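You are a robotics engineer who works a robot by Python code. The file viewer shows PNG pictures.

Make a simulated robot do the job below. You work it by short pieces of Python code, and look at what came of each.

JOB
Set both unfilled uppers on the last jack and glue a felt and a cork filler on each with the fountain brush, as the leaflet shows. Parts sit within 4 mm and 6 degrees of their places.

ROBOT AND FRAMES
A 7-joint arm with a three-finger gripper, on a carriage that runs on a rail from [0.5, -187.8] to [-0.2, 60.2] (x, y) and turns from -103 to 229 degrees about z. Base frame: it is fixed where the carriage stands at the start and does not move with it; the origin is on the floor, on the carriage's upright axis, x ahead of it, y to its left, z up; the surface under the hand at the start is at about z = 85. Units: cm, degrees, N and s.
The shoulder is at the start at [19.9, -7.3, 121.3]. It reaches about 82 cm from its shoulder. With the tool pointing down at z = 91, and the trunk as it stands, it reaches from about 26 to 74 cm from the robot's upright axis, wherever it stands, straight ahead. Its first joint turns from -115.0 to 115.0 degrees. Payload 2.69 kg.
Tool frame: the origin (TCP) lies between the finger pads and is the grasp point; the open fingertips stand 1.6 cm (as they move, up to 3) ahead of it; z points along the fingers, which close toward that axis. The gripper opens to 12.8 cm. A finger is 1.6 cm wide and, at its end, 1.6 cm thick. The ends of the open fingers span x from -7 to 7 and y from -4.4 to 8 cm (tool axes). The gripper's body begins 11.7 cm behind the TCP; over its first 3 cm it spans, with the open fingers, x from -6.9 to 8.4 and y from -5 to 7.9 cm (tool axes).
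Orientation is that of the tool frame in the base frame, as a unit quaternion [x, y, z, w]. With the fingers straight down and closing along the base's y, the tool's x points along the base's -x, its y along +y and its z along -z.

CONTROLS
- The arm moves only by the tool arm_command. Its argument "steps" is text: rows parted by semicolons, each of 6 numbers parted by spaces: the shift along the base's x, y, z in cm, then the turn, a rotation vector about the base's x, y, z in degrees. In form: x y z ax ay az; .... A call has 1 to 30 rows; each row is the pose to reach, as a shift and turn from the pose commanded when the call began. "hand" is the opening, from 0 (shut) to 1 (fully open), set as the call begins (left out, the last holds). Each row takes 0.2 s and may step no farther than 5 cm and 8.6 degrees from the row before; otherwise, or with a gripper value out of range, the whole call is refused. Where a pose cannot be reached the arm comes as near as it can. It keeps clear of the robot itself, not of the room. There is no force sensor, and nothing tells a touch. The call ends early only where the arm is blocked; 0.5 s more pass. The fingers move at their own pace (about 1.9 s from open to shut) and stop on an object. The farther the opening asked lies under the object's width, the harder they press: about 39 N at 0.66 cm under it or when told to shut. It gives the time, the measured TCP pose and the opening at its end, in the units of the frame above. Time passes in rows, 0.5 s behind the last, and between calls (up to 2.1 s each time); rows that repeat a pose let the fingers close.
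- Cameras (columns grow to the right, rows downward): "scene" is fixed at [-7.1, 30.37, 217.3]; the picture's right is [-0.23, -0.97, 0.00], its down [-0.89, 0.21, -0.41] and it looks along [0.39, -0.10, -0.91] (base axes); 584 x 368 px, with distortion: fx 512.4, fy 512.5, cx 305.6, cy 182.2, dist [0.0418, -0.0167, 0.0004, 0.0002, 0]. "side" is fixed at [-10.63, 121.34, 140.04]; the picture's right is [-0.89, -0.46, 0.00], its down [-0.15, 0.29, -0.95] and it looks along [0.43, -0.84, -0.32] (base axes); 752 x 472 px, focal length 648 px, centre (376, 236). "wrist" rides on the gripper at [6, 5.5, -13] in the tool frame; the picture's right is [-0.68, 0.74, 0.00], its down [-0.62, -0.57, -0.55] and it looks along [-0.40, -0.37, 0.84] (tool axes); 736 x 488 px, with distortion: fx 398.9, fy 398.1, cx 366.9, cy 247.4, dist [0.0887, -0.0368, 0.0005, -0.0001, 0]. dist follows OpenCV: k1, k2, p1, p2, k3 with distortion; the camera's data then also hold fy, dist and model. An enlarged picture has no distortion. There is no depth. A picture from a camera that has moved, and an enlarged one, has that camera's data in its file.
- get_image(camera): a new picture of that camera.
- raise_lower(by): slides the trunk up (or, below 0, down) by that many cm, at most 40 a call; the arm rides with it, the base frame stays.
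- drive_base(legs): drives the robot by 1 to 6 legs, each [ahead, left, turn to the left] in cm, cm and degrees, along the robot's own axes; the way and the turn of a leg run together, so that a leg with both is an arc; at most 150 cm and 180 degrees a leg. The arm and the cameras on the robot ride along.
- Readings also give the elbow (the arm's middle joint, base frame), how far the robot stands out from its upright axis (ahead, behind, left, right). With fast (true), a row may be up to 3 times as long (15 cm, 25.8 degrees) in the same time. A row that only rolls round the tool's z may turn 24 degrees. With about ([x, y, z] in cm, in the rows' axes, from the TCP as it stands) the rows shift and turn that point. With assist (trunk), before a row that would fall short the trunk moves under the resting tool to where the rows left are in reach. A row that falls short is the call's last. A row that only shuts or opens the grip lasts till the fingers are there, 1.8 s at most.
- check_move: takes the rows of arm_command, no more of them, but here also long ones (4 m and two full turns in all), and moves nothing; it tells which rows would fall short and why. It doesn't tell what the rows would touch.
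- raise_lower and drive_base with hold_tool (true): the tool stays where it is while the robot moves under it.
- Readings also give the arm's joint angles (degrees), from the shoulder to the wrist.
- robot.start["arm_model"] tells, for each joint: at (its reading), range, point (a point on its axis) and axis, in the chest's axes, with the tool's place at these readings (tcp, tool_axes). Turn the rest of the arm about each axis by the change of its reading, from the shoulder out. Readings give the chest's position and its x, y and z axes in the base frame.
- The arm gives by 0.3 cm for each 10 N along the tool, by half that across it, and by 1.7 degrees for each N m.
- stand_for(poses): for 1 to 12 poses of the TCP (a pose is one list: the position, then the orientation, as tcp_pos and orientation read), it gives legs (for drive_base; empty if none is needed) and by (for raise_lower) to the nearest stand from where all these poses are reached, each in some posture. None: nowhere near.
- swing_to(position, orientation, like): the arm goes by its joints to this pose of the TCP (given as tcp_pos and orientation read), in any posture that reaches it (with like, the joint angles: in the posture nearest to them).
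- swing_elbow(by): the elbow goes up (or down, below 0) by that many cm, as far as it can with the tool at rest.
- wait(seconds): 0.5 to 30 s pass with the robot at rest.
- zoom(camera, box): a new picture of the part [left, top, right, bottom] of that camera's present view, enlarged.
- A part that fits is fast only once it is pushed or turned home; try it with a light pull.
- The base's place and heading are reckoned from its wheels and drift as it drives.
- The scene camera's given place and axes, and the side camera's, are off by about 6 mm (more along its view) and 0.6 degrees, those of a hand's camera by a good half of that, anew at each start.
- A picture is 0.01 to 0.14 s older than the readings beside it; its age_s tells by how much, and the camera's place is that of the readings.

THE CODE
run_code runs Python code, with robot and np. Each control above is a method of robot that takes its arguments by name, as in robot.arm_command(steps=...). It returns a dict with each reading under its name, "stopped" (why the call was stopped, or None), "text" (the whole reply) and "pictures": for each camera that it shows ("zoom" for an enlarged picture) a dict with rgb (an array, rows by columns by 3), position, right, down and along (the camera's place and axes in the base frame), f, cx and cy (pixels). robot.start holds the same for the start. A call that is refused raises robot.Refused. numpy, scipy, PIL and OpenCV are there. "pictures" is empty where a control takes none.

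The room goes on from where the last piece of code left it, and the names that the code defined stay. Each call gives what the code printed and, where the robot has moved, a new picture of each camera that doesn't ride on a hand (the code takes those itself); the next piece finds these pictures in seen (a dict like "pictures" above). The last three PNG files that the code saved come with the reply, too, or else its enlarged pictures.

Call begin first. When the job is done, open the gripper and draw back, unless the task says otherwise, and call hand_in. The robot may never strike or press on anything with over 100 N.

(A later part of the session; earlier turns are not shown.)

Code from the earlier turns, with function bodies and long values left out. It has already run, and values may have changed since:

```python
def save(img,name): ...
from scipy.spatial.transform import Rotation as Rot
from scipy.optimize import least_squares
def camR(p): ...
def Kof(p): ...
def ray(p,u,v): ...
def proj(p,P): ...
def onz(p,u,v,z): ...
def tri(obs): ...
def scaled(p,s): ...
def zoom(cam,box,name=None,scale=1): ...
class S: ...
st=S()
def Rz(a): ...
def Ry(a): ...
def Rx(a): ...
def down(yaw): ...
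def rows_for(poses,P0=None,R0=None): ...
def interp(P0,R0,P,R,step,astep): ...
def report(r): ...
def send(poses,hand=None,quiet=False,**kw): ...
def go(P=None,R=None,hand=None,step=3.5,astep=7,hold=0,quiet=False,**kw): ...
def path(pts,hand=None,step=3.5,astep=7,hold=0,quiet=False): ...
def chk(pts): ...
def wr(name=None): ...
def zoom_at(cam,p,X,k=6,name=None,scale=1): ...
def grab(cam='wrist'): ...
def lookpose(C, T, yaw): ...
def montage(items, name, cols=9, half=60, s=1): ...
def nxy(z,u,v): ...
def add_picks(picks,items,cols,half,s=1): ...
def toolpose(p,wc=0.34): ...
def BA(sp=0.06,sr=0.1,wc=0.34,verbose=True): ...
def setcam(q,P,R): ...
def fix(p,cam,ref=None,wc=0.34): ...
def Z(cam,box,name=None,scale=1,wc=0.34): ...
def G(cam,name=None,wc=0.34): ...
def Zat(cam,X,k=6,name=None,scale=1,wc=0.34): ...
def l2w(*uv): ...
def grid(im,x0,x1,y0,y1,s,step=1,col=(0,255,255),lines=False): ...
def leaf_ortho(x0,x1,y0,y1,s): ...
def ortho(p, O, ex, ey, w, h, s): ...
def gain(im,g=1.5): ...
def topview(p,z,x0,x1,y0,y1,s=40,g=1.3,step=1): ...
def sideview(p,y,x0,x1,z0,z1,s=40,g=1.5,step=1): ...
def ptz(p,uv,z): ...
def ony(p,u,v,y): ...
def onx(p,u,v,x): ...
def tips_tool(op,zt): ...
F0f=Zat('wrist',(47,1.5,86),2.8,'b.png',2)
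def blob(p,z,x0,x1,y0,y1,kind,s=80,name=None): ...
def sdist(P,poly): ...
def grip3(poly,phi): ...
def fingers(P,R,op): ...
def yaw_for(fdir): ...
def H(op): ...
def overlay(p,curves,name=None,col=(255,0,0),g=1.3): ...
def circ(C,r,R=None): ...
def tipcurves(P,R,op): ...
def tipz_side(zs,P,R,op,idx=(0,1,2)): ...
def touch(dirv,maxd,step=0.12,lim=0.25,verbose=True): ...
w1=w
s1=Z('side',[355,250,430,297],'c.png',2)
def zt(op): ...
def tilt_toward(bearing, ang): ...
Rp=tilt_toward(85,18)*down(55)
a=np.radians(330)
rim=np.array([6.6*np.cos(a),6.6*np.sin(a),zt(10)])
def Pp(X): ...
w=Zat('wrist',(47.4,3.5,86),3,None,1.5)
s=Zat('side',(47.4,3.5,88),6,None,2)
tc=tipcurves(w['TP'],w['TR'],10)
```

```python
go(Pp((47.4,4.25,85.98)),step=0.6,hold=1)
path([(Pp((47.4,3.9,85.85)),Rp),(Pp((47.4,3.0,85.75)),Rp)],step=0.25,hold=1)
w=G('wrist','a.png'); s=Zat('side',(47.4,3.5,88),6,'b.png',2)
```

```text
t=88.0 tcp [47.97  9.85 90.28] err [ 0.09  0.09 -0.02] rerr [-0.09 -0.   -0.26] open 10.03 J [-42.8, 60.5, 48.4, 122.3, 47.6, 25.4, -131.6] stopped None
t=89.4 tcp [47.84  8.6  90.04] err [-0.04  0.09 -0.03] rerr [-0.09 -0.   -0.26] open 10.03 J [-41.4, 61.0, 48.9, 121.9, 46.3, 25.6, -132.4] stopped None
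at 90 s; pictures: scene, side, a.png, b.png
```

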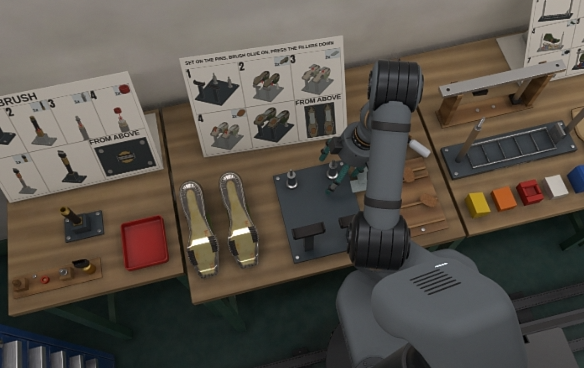

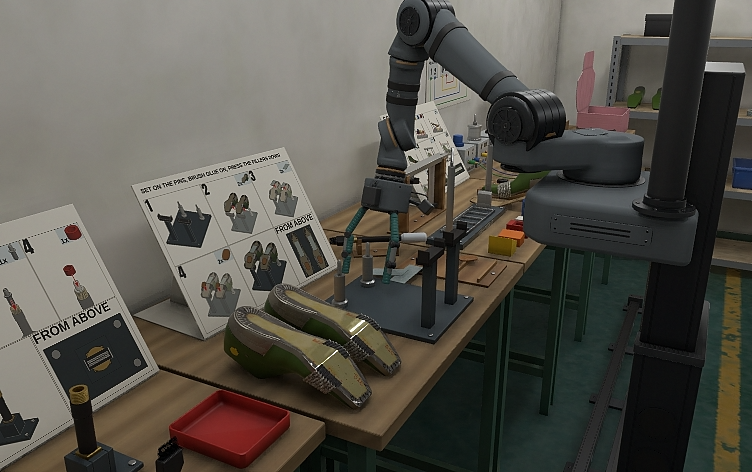

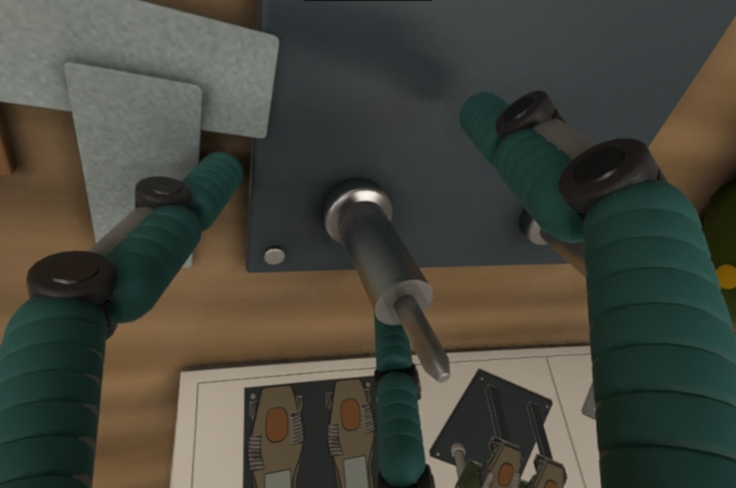

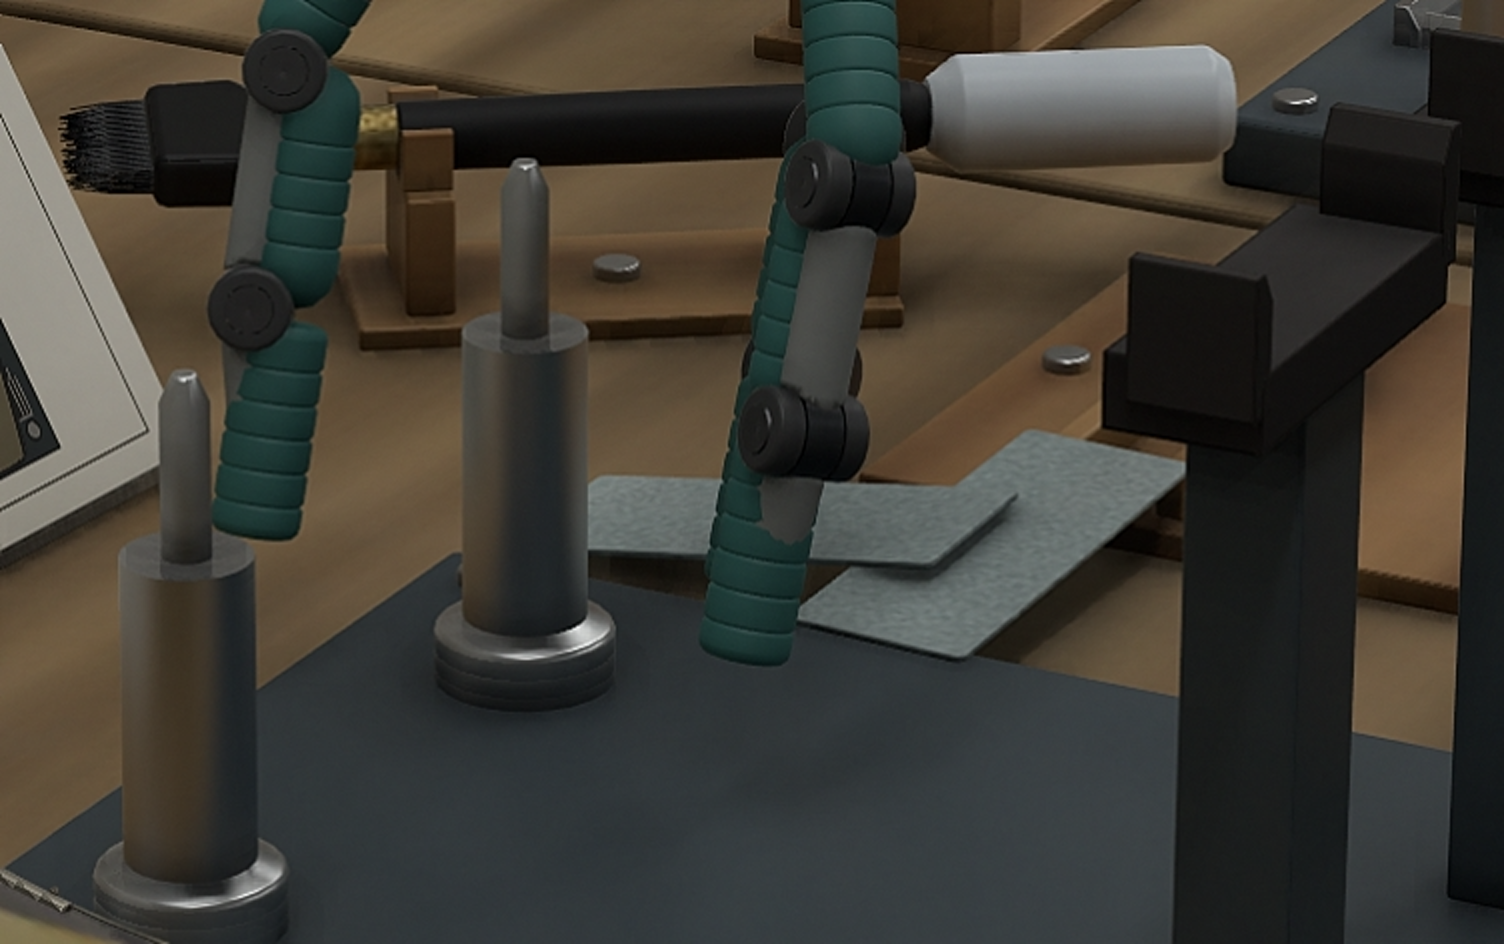

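```python
go(Pp((47.8,2.1,85.75)),step=0.25,hold=1)
path([(Pp((47.8,2.6,85.9)),Rp),(Pp((47.6,3.2,97)),Rp)],step=2)
go((46,3,104),down(55),hold=2)
w1=Zat('wrist',(47,0.5,86),2.5,'a.png',2)
s1=Z('side',[355,250,430,297],'b.png',2)
```

```text
t=93.6 tcp [48.27  7.8  90.05] err [-0.01  0.19 -0.02] rerr [-0.09 -0.   -0.26] open 10.03 J [-39.6, 60.0, 49.0, 121.3, 44.7, 26.1, -131.7] stopped None
t=95.6 tcp [ 48.11   8.75 101.14] err [ 0.03  0.04 -0.18] rerr [-0.19 -0.06 -0.27] open 10.03 J [-31.8, 48.0, 25.8, 128.0, 22.5, 39.6, -109.8] stopped None
t=96.8 tcp [ 46.15   3.05 103.94] err [ 0.15  0.05 -0.06] rerr [ 0.21 -0.15 -0.13] open 10.03 J [-34.5, 46.8, 17.0, 129.0, -9.8, 39.4, -77.5] stopped None
at 97 s; pictures: scene, side, a.png, b.png
```

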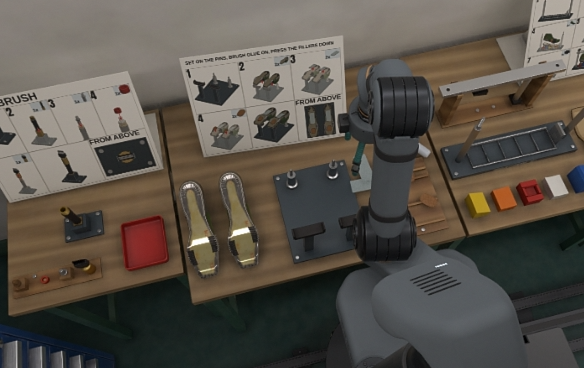

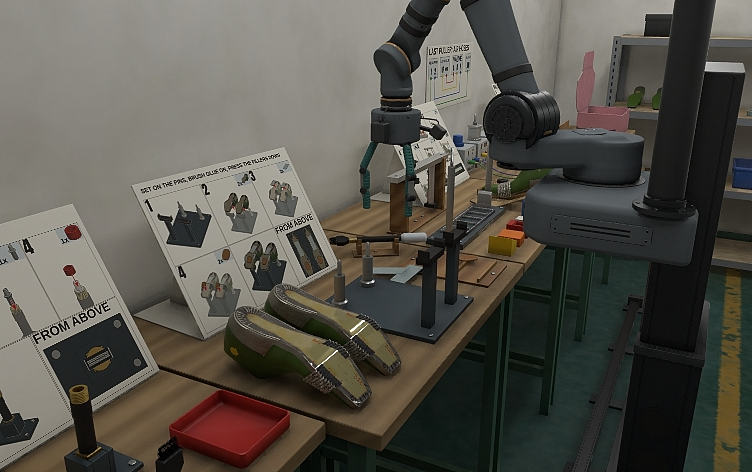

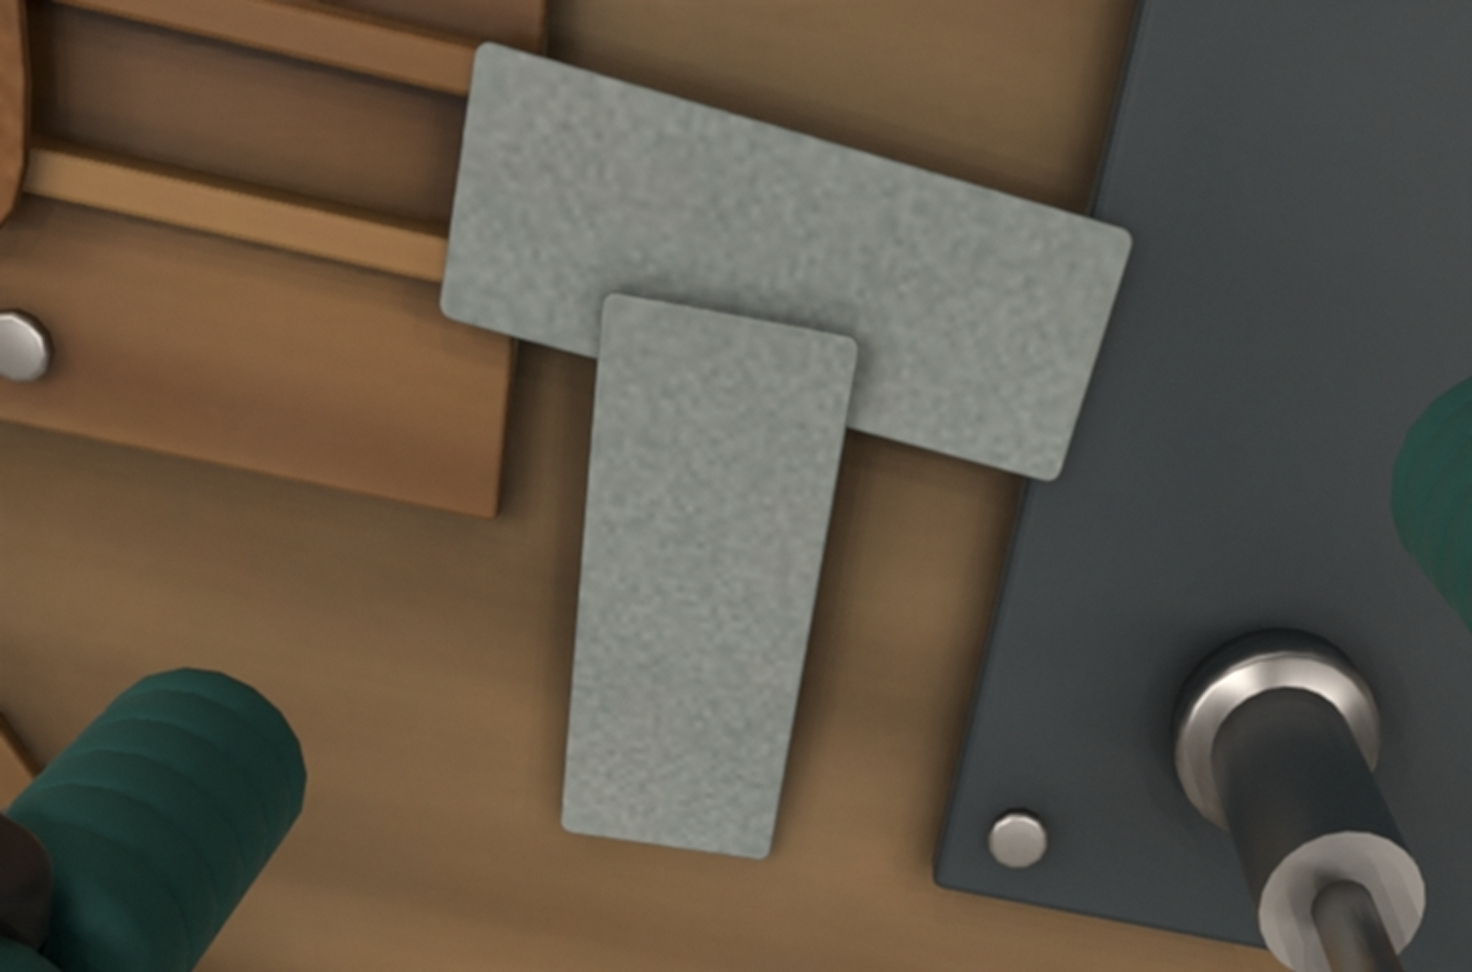

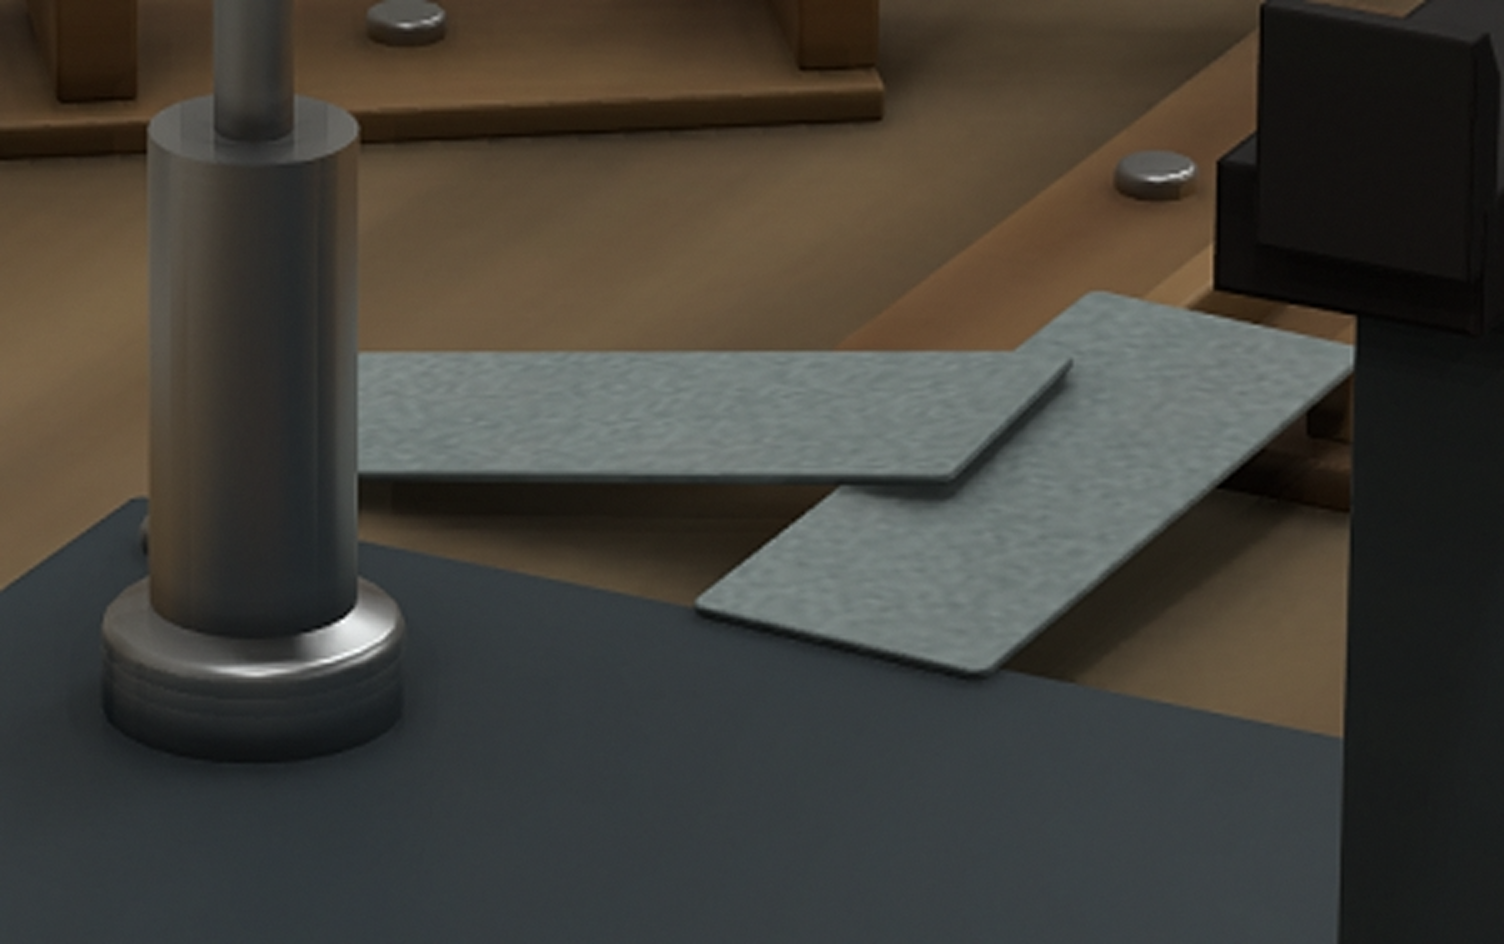

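```python
FL_,FW_=9.08,3.56
FC=np.array([[-FL_/2,-FW_/2,0],[-FL_/2,FW_/2,0],[FL_/2,FW_/2,0],[FL_/2,-FW_/2,0]])
def fit_felt(obs,x0,lines=(),free=False):
    def res(x):
        R=Rot.from_rotvec(x[3:6]); C=FC*np.array([x[6],x[7],1]) if free else FC; X=x[:3]+R.apply(C); r=[]
        for p,i,u,v in obs: r+=list((proj(p,X[i])[0]-(u,v))*np.linalg.norm(X[i]-p['position'])/p['f'])
        for p,i,j,u,v in lines:
            a,b=proj(p,X[[i,j]]); d=(b-a)/np.linalg.norm(b-a); r.append(np.cross([*d,0],[u-a[0],v-a[1],0])[2]*np.linalg.norm(X[i]-p['position'])/p['f'])
        return np.array(r)
    s=least_squares(res,list(x0)+([1,1] if free else [])); R=Rot.from_rotvec(s.x[3:6]); print('res',s.fun,s.x[6:]*[FL_,FW_] if free else ''); return s.x[:3],R
Pf,Rf=fit_felt([(w1,0,603,291),(w1,1,859,339),(w1,2,769,860),(w1,3,561,830),(s1,0,1076,353),(s1,1,952,476)],[48.5,0.3,86,0,0.15,0],[(s1,0,3,360,353),(s1,1,2,360,472)],free=True)
print(Pf,Rf.as_euler('ZYX',degrees=True)); print(Pf+Rf.apply(FC))
```

```text
res [ 0.01 -0.03 -0.02 -0.06  0.01  0.   -0.01 -0.   -0.04 -0.01 -0.07 -0.02 -0.    0.  ] [9.16 3.56]
[49.03  0.19 86.01] [ 1.38 10.21 -2.75]
[[44.62 -1.69 86.9 ]
 [44.51  1.86 86.73]
 [53.44  2.07 85.12]
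 [53.56 -1.48 85.29]]
at 97 s; pictures: none, as the robot has not moved
```

```python
Rg=Rz(1.4)*Ry(9.4)*Rx(-2.75)*down(0)
nf=Rf.apply([0,0,1])
Cg=Pf+np.array([0,0,0.08])+Rf.apply([0.85,-0.86-0.15,-0.28])
Pg=Cg-Rg.apply([0,0,zt(5.3)]); print(Pg,fingers(Pg,Rg,6.5),fingers(Pg,Rg,5.3))
up=-Rg.apply([0,0,1])
chk([(Pg+up*13,Rg),(Pg,Rg)])
go(Pg+up*13,Rg,hand=H(6.5))
go(Pg+up*1.2,step=2.5,hold=2)
w=Zat('wrist',Cg,2.4,None,1.5); s=Zat('side',Cg+[0,0,1],7,None,2)
tc=tipcurves(w['TP']-up*1.2,w['TR'],6.5); print(w['TP']-st.P)
overlay(w,tc,'a.png'); overlay(s,tc,'b.png',g=1.6);
```

```text
[50.33 -0.66 88.65] [[49.73  3.23 85.59]
 [53.39 -2.75 85.3 ]
 [46.47 -2.92 86.45]] [[49.74  2.63 85.55]
 [52.85 -2.46 85.31]
 [46.96 -2.61 86.28]]
every row is in reach
t=98.7 tcp [ 52.46   0.04 101.26] err [ 0.02  0.02 -0.2 ] rerr [ 0.18  0.27 -0.38] open 6.5 J [-31.6, 41.9, 36.8, 100.4, -21.9, 60.7, -24.1] stopped None
t=100.2 tcp [50.52 -0.5  89.74] err [-0.01  0.1  -0.09] rerr [ 0.33  0.16 -0.05] open 6.5 J [-38.1, 51.7, 53.8, 102.3, -18.7, 38.1, -17.0] stopped None
[ 0.03  0.03 -0.03]
at 100 s; pictures: scene, side, a.png, b.png
```

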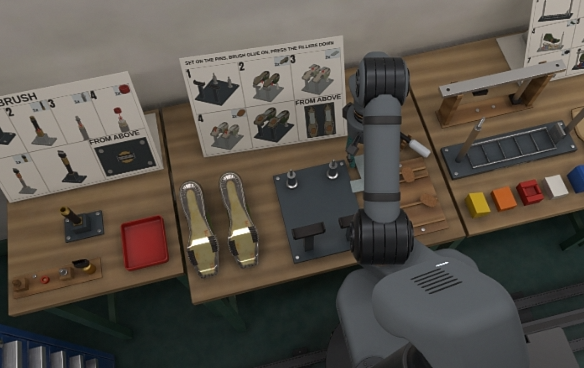

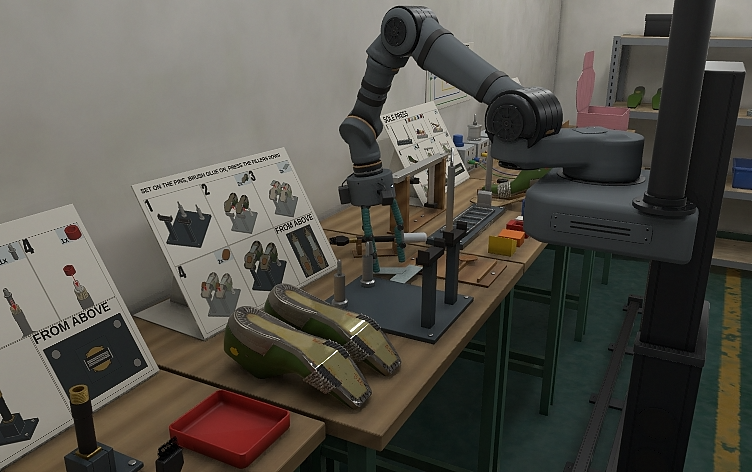

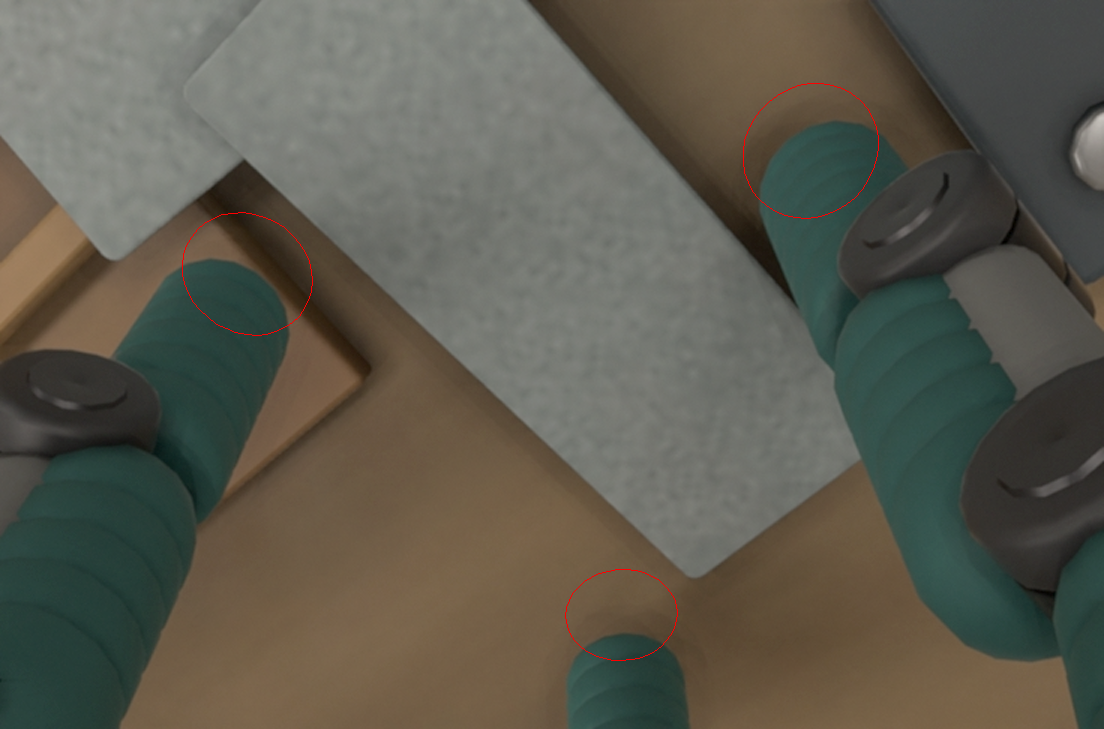

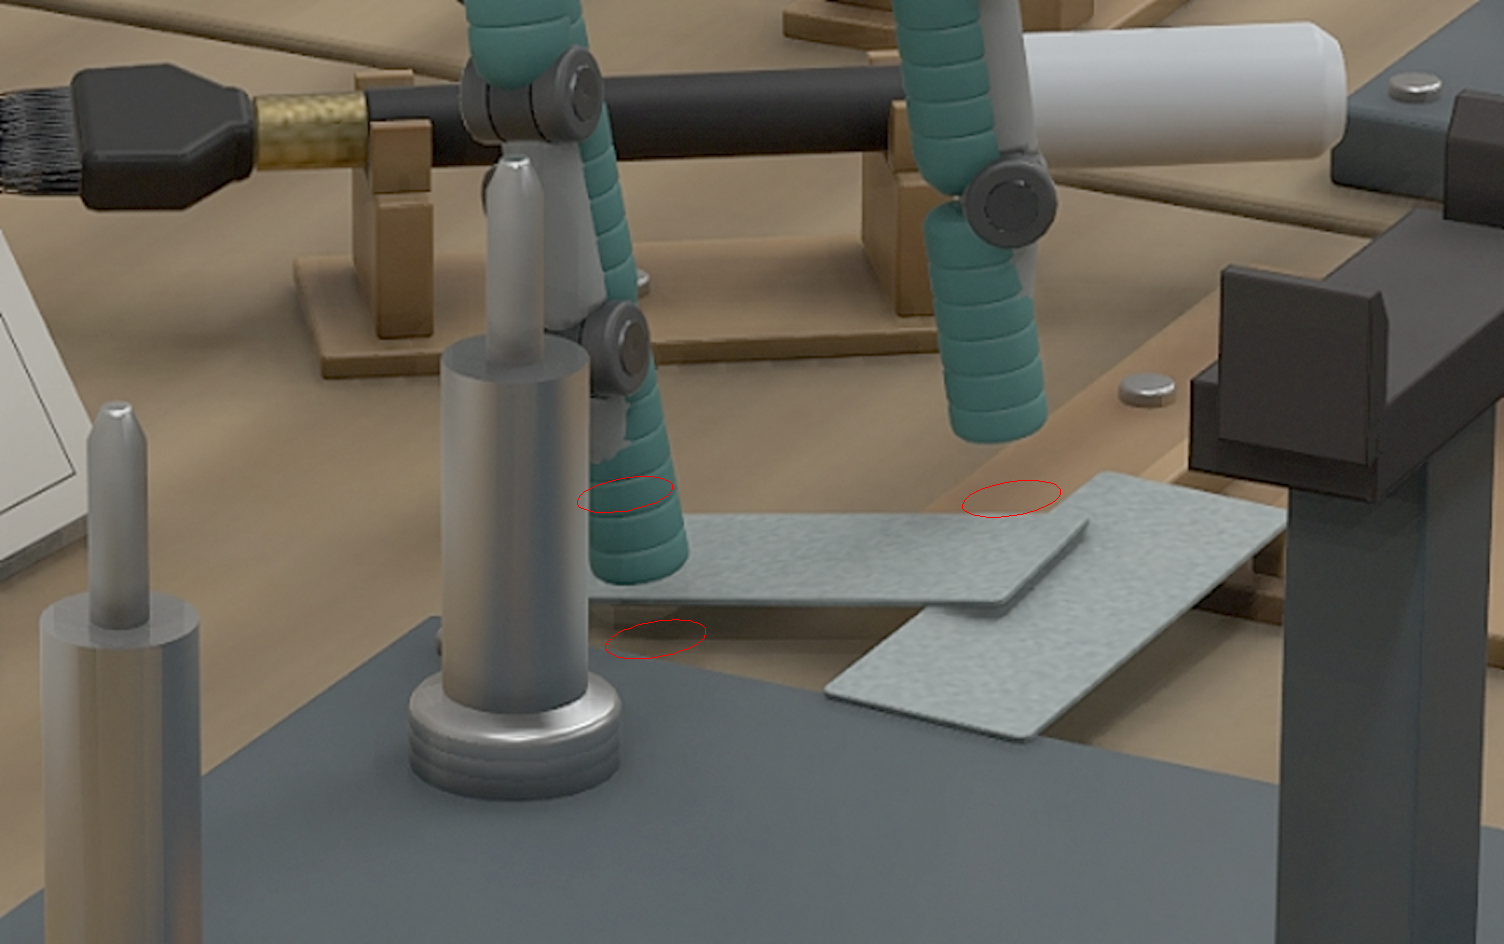

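```python
go(Pg+np.array([-0.08,-0.04,-0.05]),step=0.5,hold=2)
s0=Zat('side',Cg+[0,0,1],7,None,1)
go(hand=H(4.95),hold=4)
s1_=Zat('side',Cg+[0,0,1],7,None,1)
go(st.P+[0,0,1.5],step=0.5,hold=1)
s2=Zat('side',Cg+[0,0,1],7,None,1)
w=Zat('wrist',Cg+[0,0,1.5],2.4,'b.png',1.5)
save(gain(np.vstack([np.hstack([s0['rgb'],s1_['rgb']]),np.hstack([s2['rgb'],s2['rgb']*0])]),1.6),'a.png')
```

```text
t=101.3 tcp [50.38 -0.63 88.5 ] err [ 0.13  0.07 -0.1 ] rerr [ 0.33  0.16 -0.05] open 6.5 J [-38.3, 52.2, 55.7, 102.3, -18.7, 35.8, -16.0] stopped None
t=102.9 tcp [50.38 -0.63 88.5 ] err [ 0.13  0.07 -0.1 ] rerr [ 0.33  0.16 -0.05] open 5.3 J [-38.3, 52.2, 55.7, 102.3, -18.7, 35.8, -16.0] stopped None
t=103.9 tcp [50.25 -0.63 89.96] err [-0.    0.07 -0.14] rerr [ 0.33  0.16 -0.05] open 5.3 J [-38.2, 52.0, 52.9, 103.5, -18.8, 37.6, -17.0] stopped None
at 104 s; pictures: scene, side, b.png, a.png
```

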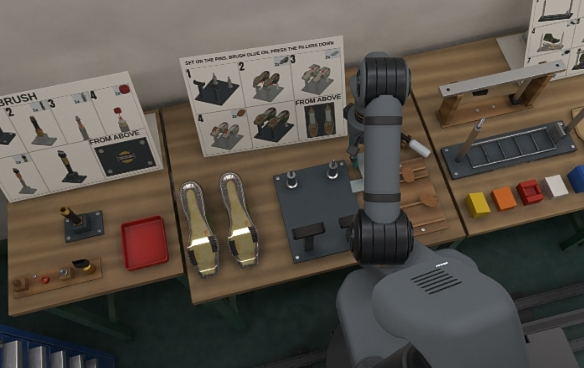

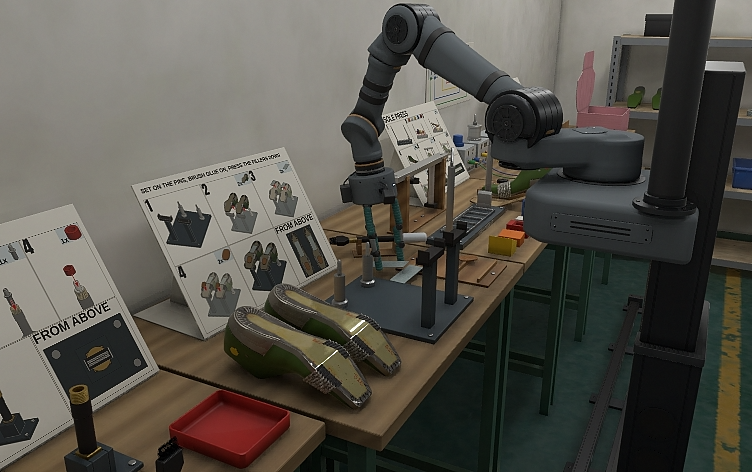

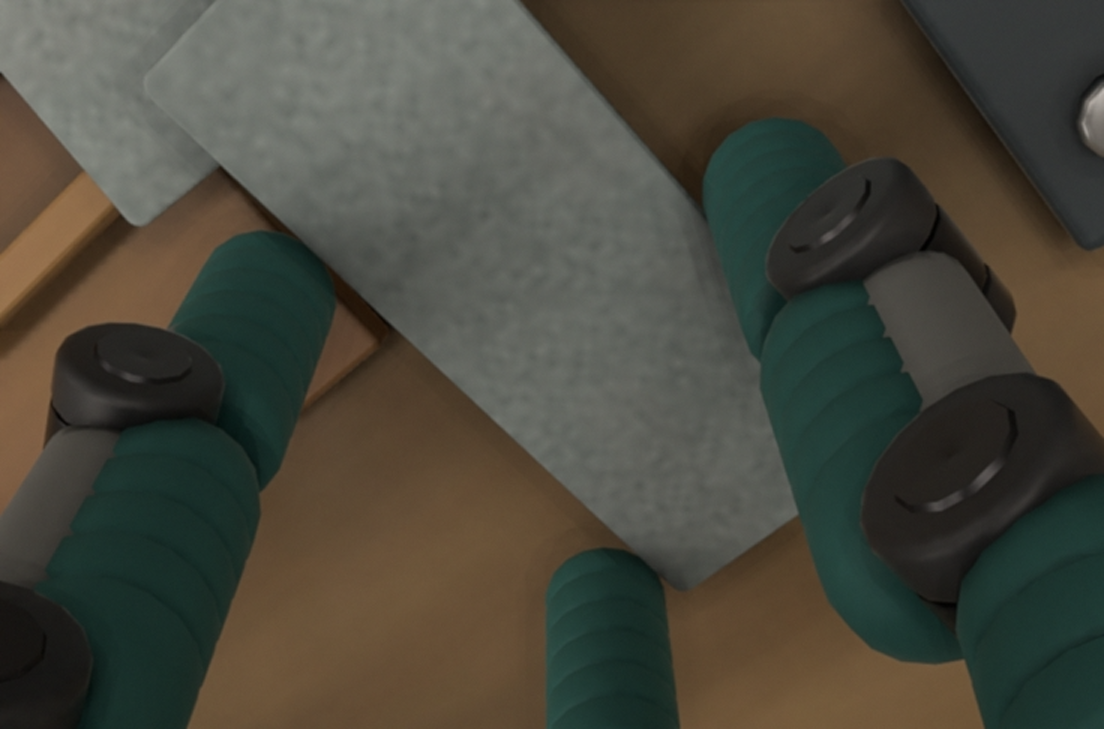

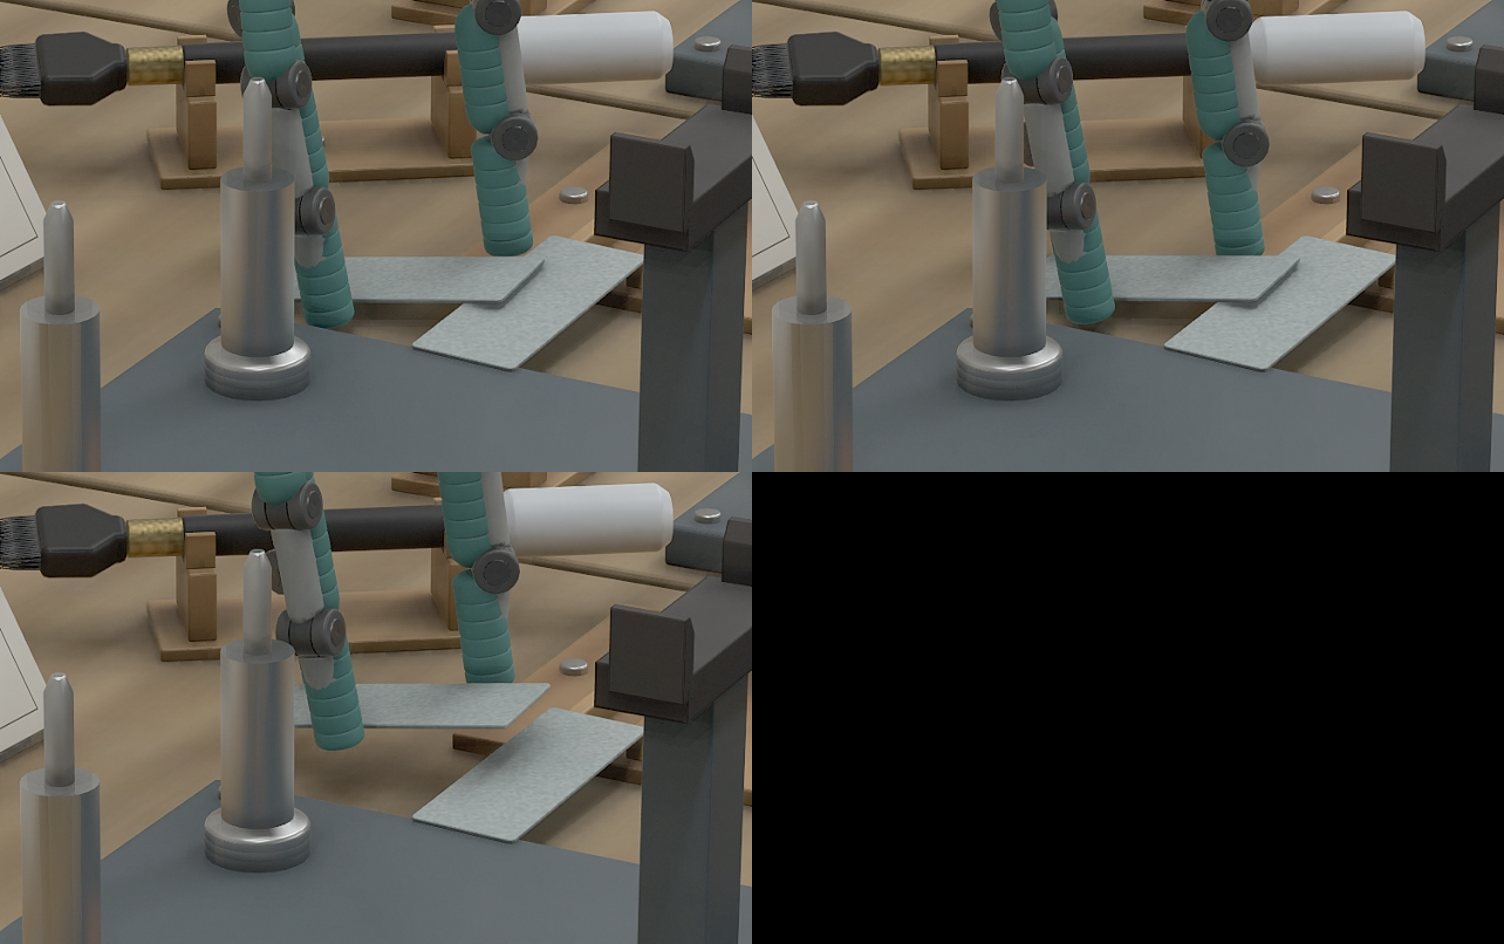

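```python
Pgr=Pg+np.array([-0.03,0,-0.1])
f_in=Rg.inv().apply(Pf+[0,0,0.08]-Pgr); print(f_in)
Rn=Rf.inv()*Rg
Pn=np.array([32.8,-5.4,86.7+0.15])-Rn.apply(f_in); print(Pn)
pts=[((50.8,-1.5,97),Rg),((42,-6,98),Rn),(Pn+[0,0,6],Rn),(Pn+[0,0,0.6],Rn)]
r=chk(pts)
if 'every row' in r['text']:
    path(pts[:3],step=2,astep=4); go(*pts[3],step=1.5,hold=1)
w=G('wrist','a.png'); s=Z('side',[425,230,525,300],'b.png',2)
```

```text
[0.83 1.   2.59]
[33.6  -6.4  89.45]
every row is in reach
t=107.2 tcp [33.61 -6.37 95.54] err [0.01 0.03 0.09] rerr [-0.23  0.12  0.01] open 5.3 J [-37.4, 84.1, 22.5, 147.8, -0.6, 10.5, -51.2] stopped None
t=108.5 tcp [33.68 -6.33 90.02] err [ 0.08  0.07 -0.03] rerr [-0.34  0.23  0.01] open 5.3 J [-49.5, 96.1, 38.3, 139.3, 8.3, 2.0, -55.8] stopped None
at 108 s; pictures: scene, side, a.png, b.png
```

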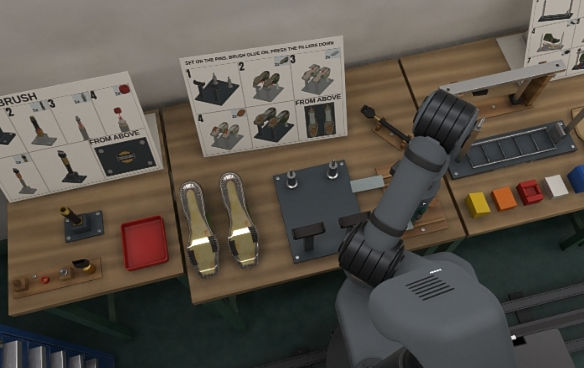

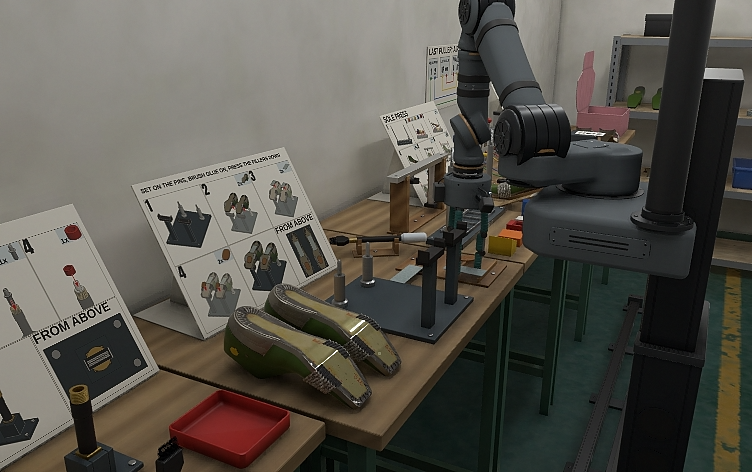

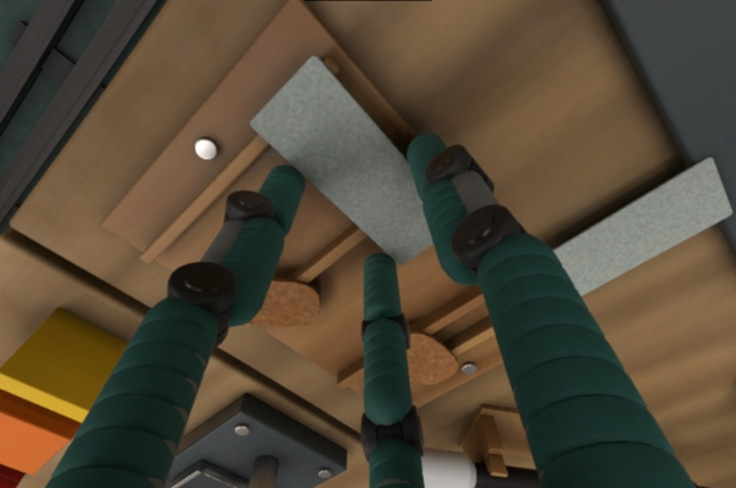

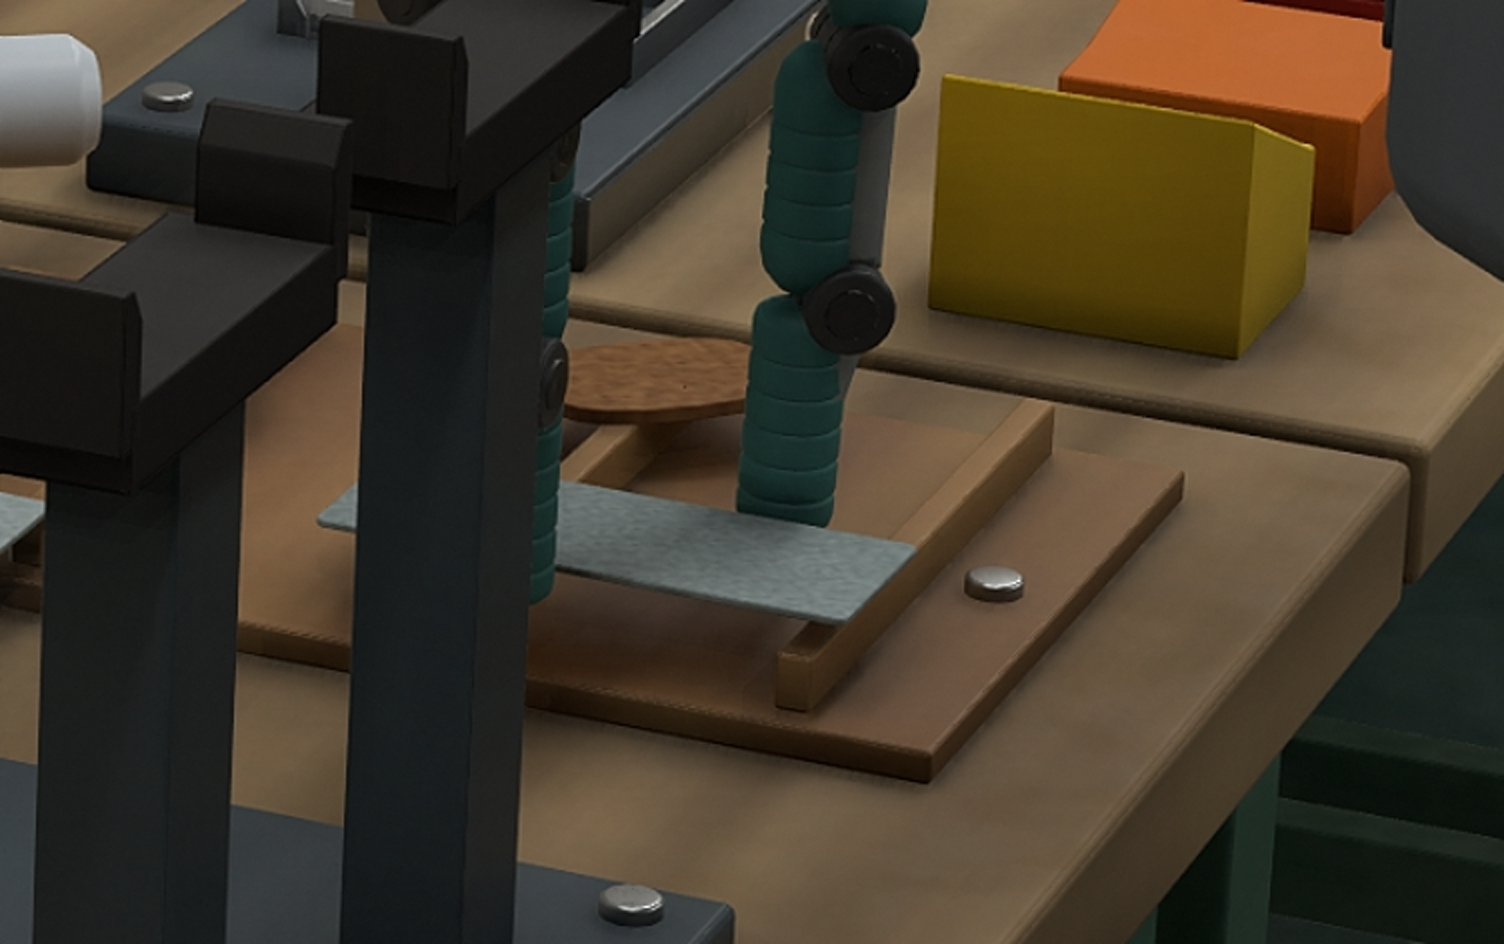

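```python
go(Pn+[-0.05,0,0.05],step=0.3,hold=1)
s0=Z('side',[440,240,525,295])
go(hand=H(6.3),hold=3)
s1_=Z('side',[440,240,525,295])
r=path([(Pn+[0,0,2],Rn),(Pn+[4,0,8],Rn),((42,-2,108),Rn)],step=2.5); print(r['text'])
s2=Z('side',[440,240,525,295])
save(gain(np.vstack([np.hstack([s0['rgb'],s1_['rgb']]),np.hstack([s2['rgb'],s2['rgb']*0])]),1.4),'a.png')
w=G('wrist','b.png')
```

```text
t=109.3 tcp [33.6  -6.28 89.38] err [ 0.05  0.12 -0.12] rerr [-0.23  0.23  0.01] open 5.3 J [-51.4, 97.8, 39.7, 138.2, 9.1, 1.9, -56.3] stopped None
t=110.4 tcp [33.63 -6.3  89.41] err [ 0.08  0.1  -0.09] rerr [-0.11  0.12  0.01] open 6.31 J [-52.4, 98.9, 39.8, 137.2, 9.1, 2.9, -56.8] stopped None
t=112.7 tcp [ 41.94  -1.9  108.1 ] err [-0.06  0.1   0.1 ] rerr [-0.11  0.23  0.01] open 6.31 J [-52.5, 81.1, 12.0, 117.1, -15.5, 58.7, -44.4] stopped None
time_s: 112.7
tcp_pos: [41.94, -1.9, 108.1]
orientation: [0.0, 1.0, -0.001, 0.005]
opening: 6.31
joint angles: [-52.5, 81.1, 12.0, 117.1, -15.5, 58.7, -44.4]
elbow: [23.94, 7.79, 147.7]
joints allow a turn about the tool's z of: [210.0, -130.0]
trunk travel left (down, up): [-82.4, 16.6]
robot x, y, heading: [0.16, 0.07, 0.0]
stands out: [48.8, 21.9, 81.2, 208.8]
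chest position: [0.05, -0.14, 120.69]
chest axes: [[1.0, -0.0001, -0.0004], [0.0001, 1.0, 0.0006], [0.0004, -0.0006, 1.0]]
at 113 s; pictures: scene, side, a.png, b.png
```

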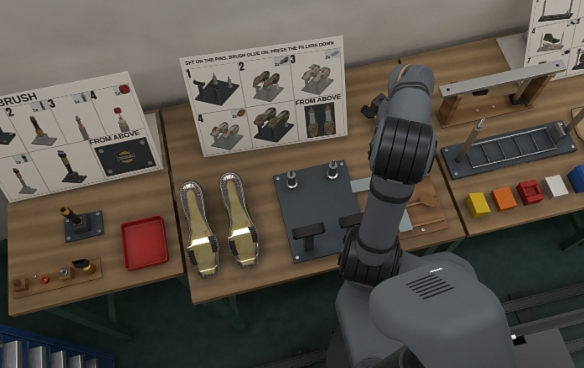

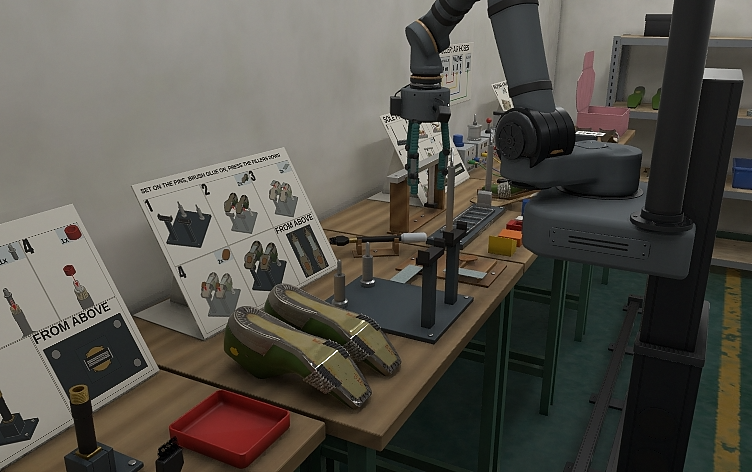

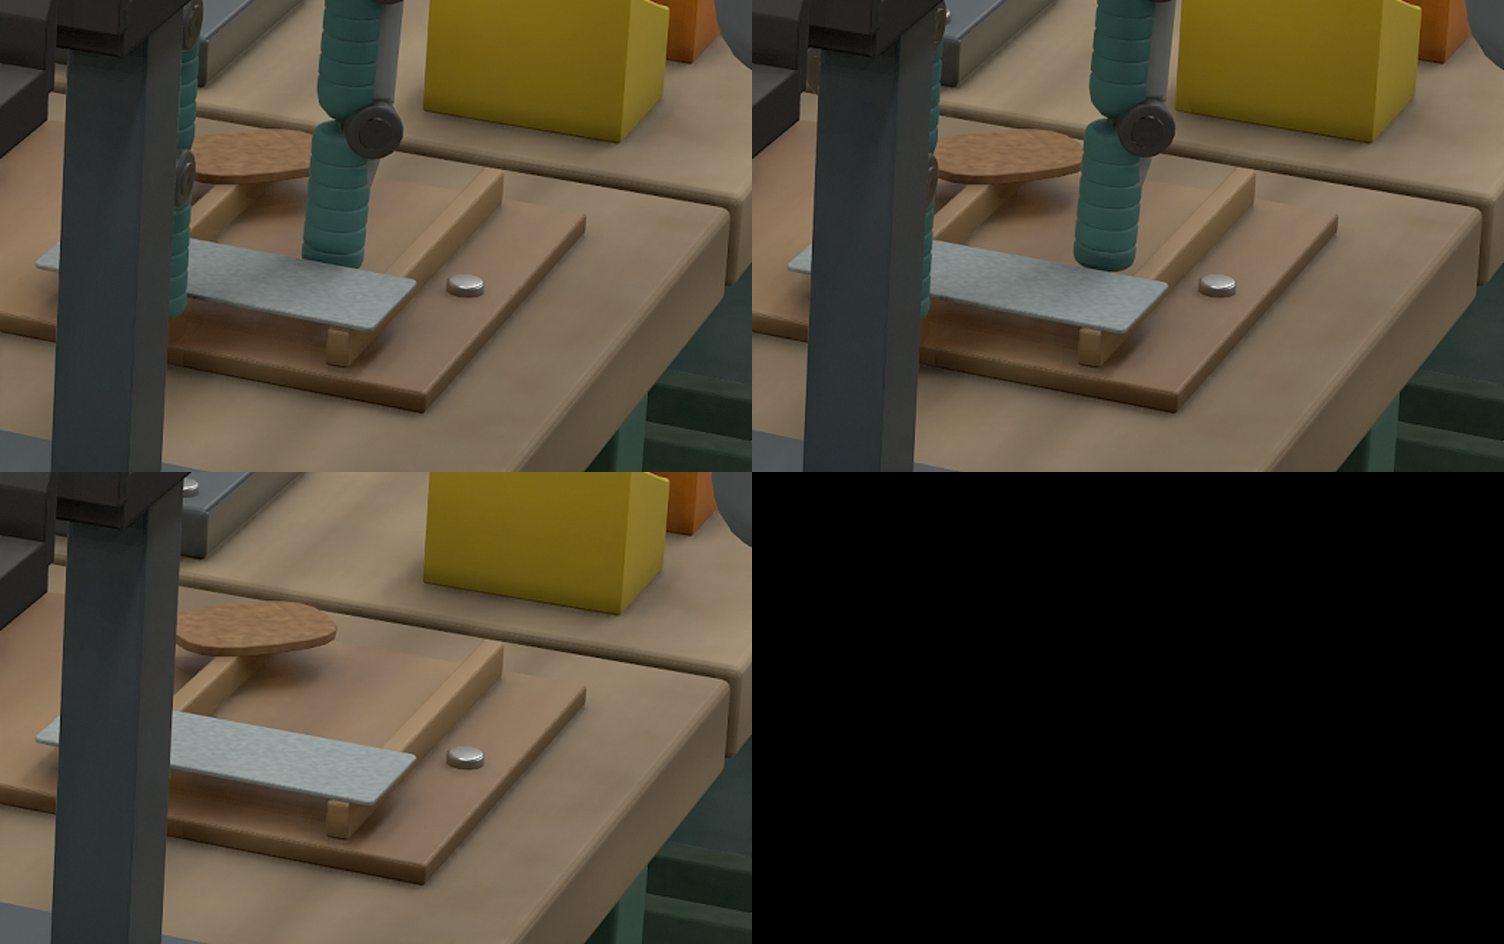

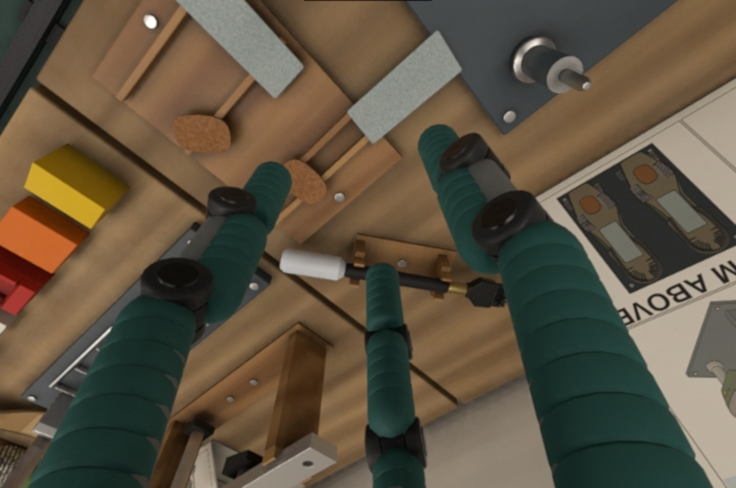

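```python
# felt frame: x along +y of base
Pf,Rf=fit_felt([(w1,1,479,38),(w1,2,1136,231),(w1,3,1057,485),(w1,0,437,313),(s1,2,987,673),(s1,3,692,603),(s1,0,1095,288)],[44,0.7,86.4,0,0,1.5],free=True)
print(Pf,Rf.as_euler('ZYX',degrees=True))
Rf2=Rf*Rz(180)   # x along -y of base, y along +x
Rg=Rf2*down(0)
Cg=Pf+np.array([0,0,0.08])+Rf2.apply([0.4,-0.86-0.13,-0.33])
Pg=Cg-Rg.apply([0,0,zt(5.3)]); print(Pg,fingers(Pg,Rg,6.4),fingers(Pg,Rg,5.3))
up=-Rg.apply([0,0,1])
chk([(Pg+up*15,Rg),(Pg,Rg)])
go(Pg+up*15,Rg,hand=H(6.4))
go(Pg+up*1.2,step=2.5,hold=2)
w=Zat('wrist',Cg,2.2,None,1.5); s=Zat('side',Cg+[0,0,1],7,None,2)
tc=tipcurves(w['TP']-up*1.2,w['TR'],6.4)+[Pf+Rf.apply(FC[[0,1,2,3,0]])]; print(w['TP']-st.P)
overlay(w,tc,'a.png'); overlay(s,tc,'b.png',g=1.6);
```

```text
res [-0.02 -0.06 -0.02 -0.01  0.01 -0.09  0.02 -0.01 -0.08 -0.01 -0.03 -0.02 -0.08 -0.01] [9.13 3.55]
[43.91  0.73 86.45] [86.62  3.68 -0.65]
[42.88  0.56 89.19] [[46.89  0.14 86.32]
 [40.7  -2.96 86.48]
 [41.11  3.94 86.03]] [[46.34  0.17 86.26]
 [41.   -2.51 86.39]
 [41.35  3.44 86.01]]
every row is in reach
t=115.9 tcp [ 42.84   1.5  104.03] err [ 0.08 -0.03 -0.13] rerr [ 0.05  0.13 -0.22] open 6.38 J [-62.7, 82.6, 19.2, 117.6, -17.7, 48.6, 64.6] stopped None
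t=117.7 tcp [42.94  0.79 90.25] err [ 0.07  0.15 -0.14] rerr [0.13 0.06 0.03] open 6.48 J [-65.9, 87.1, 42.7, 119.5, -16.3, 19.1, 78.2] stopped None
[ 0.05  0.08 -0.08]
at 118 s; pictures: scene, side, a.png, b.png
```

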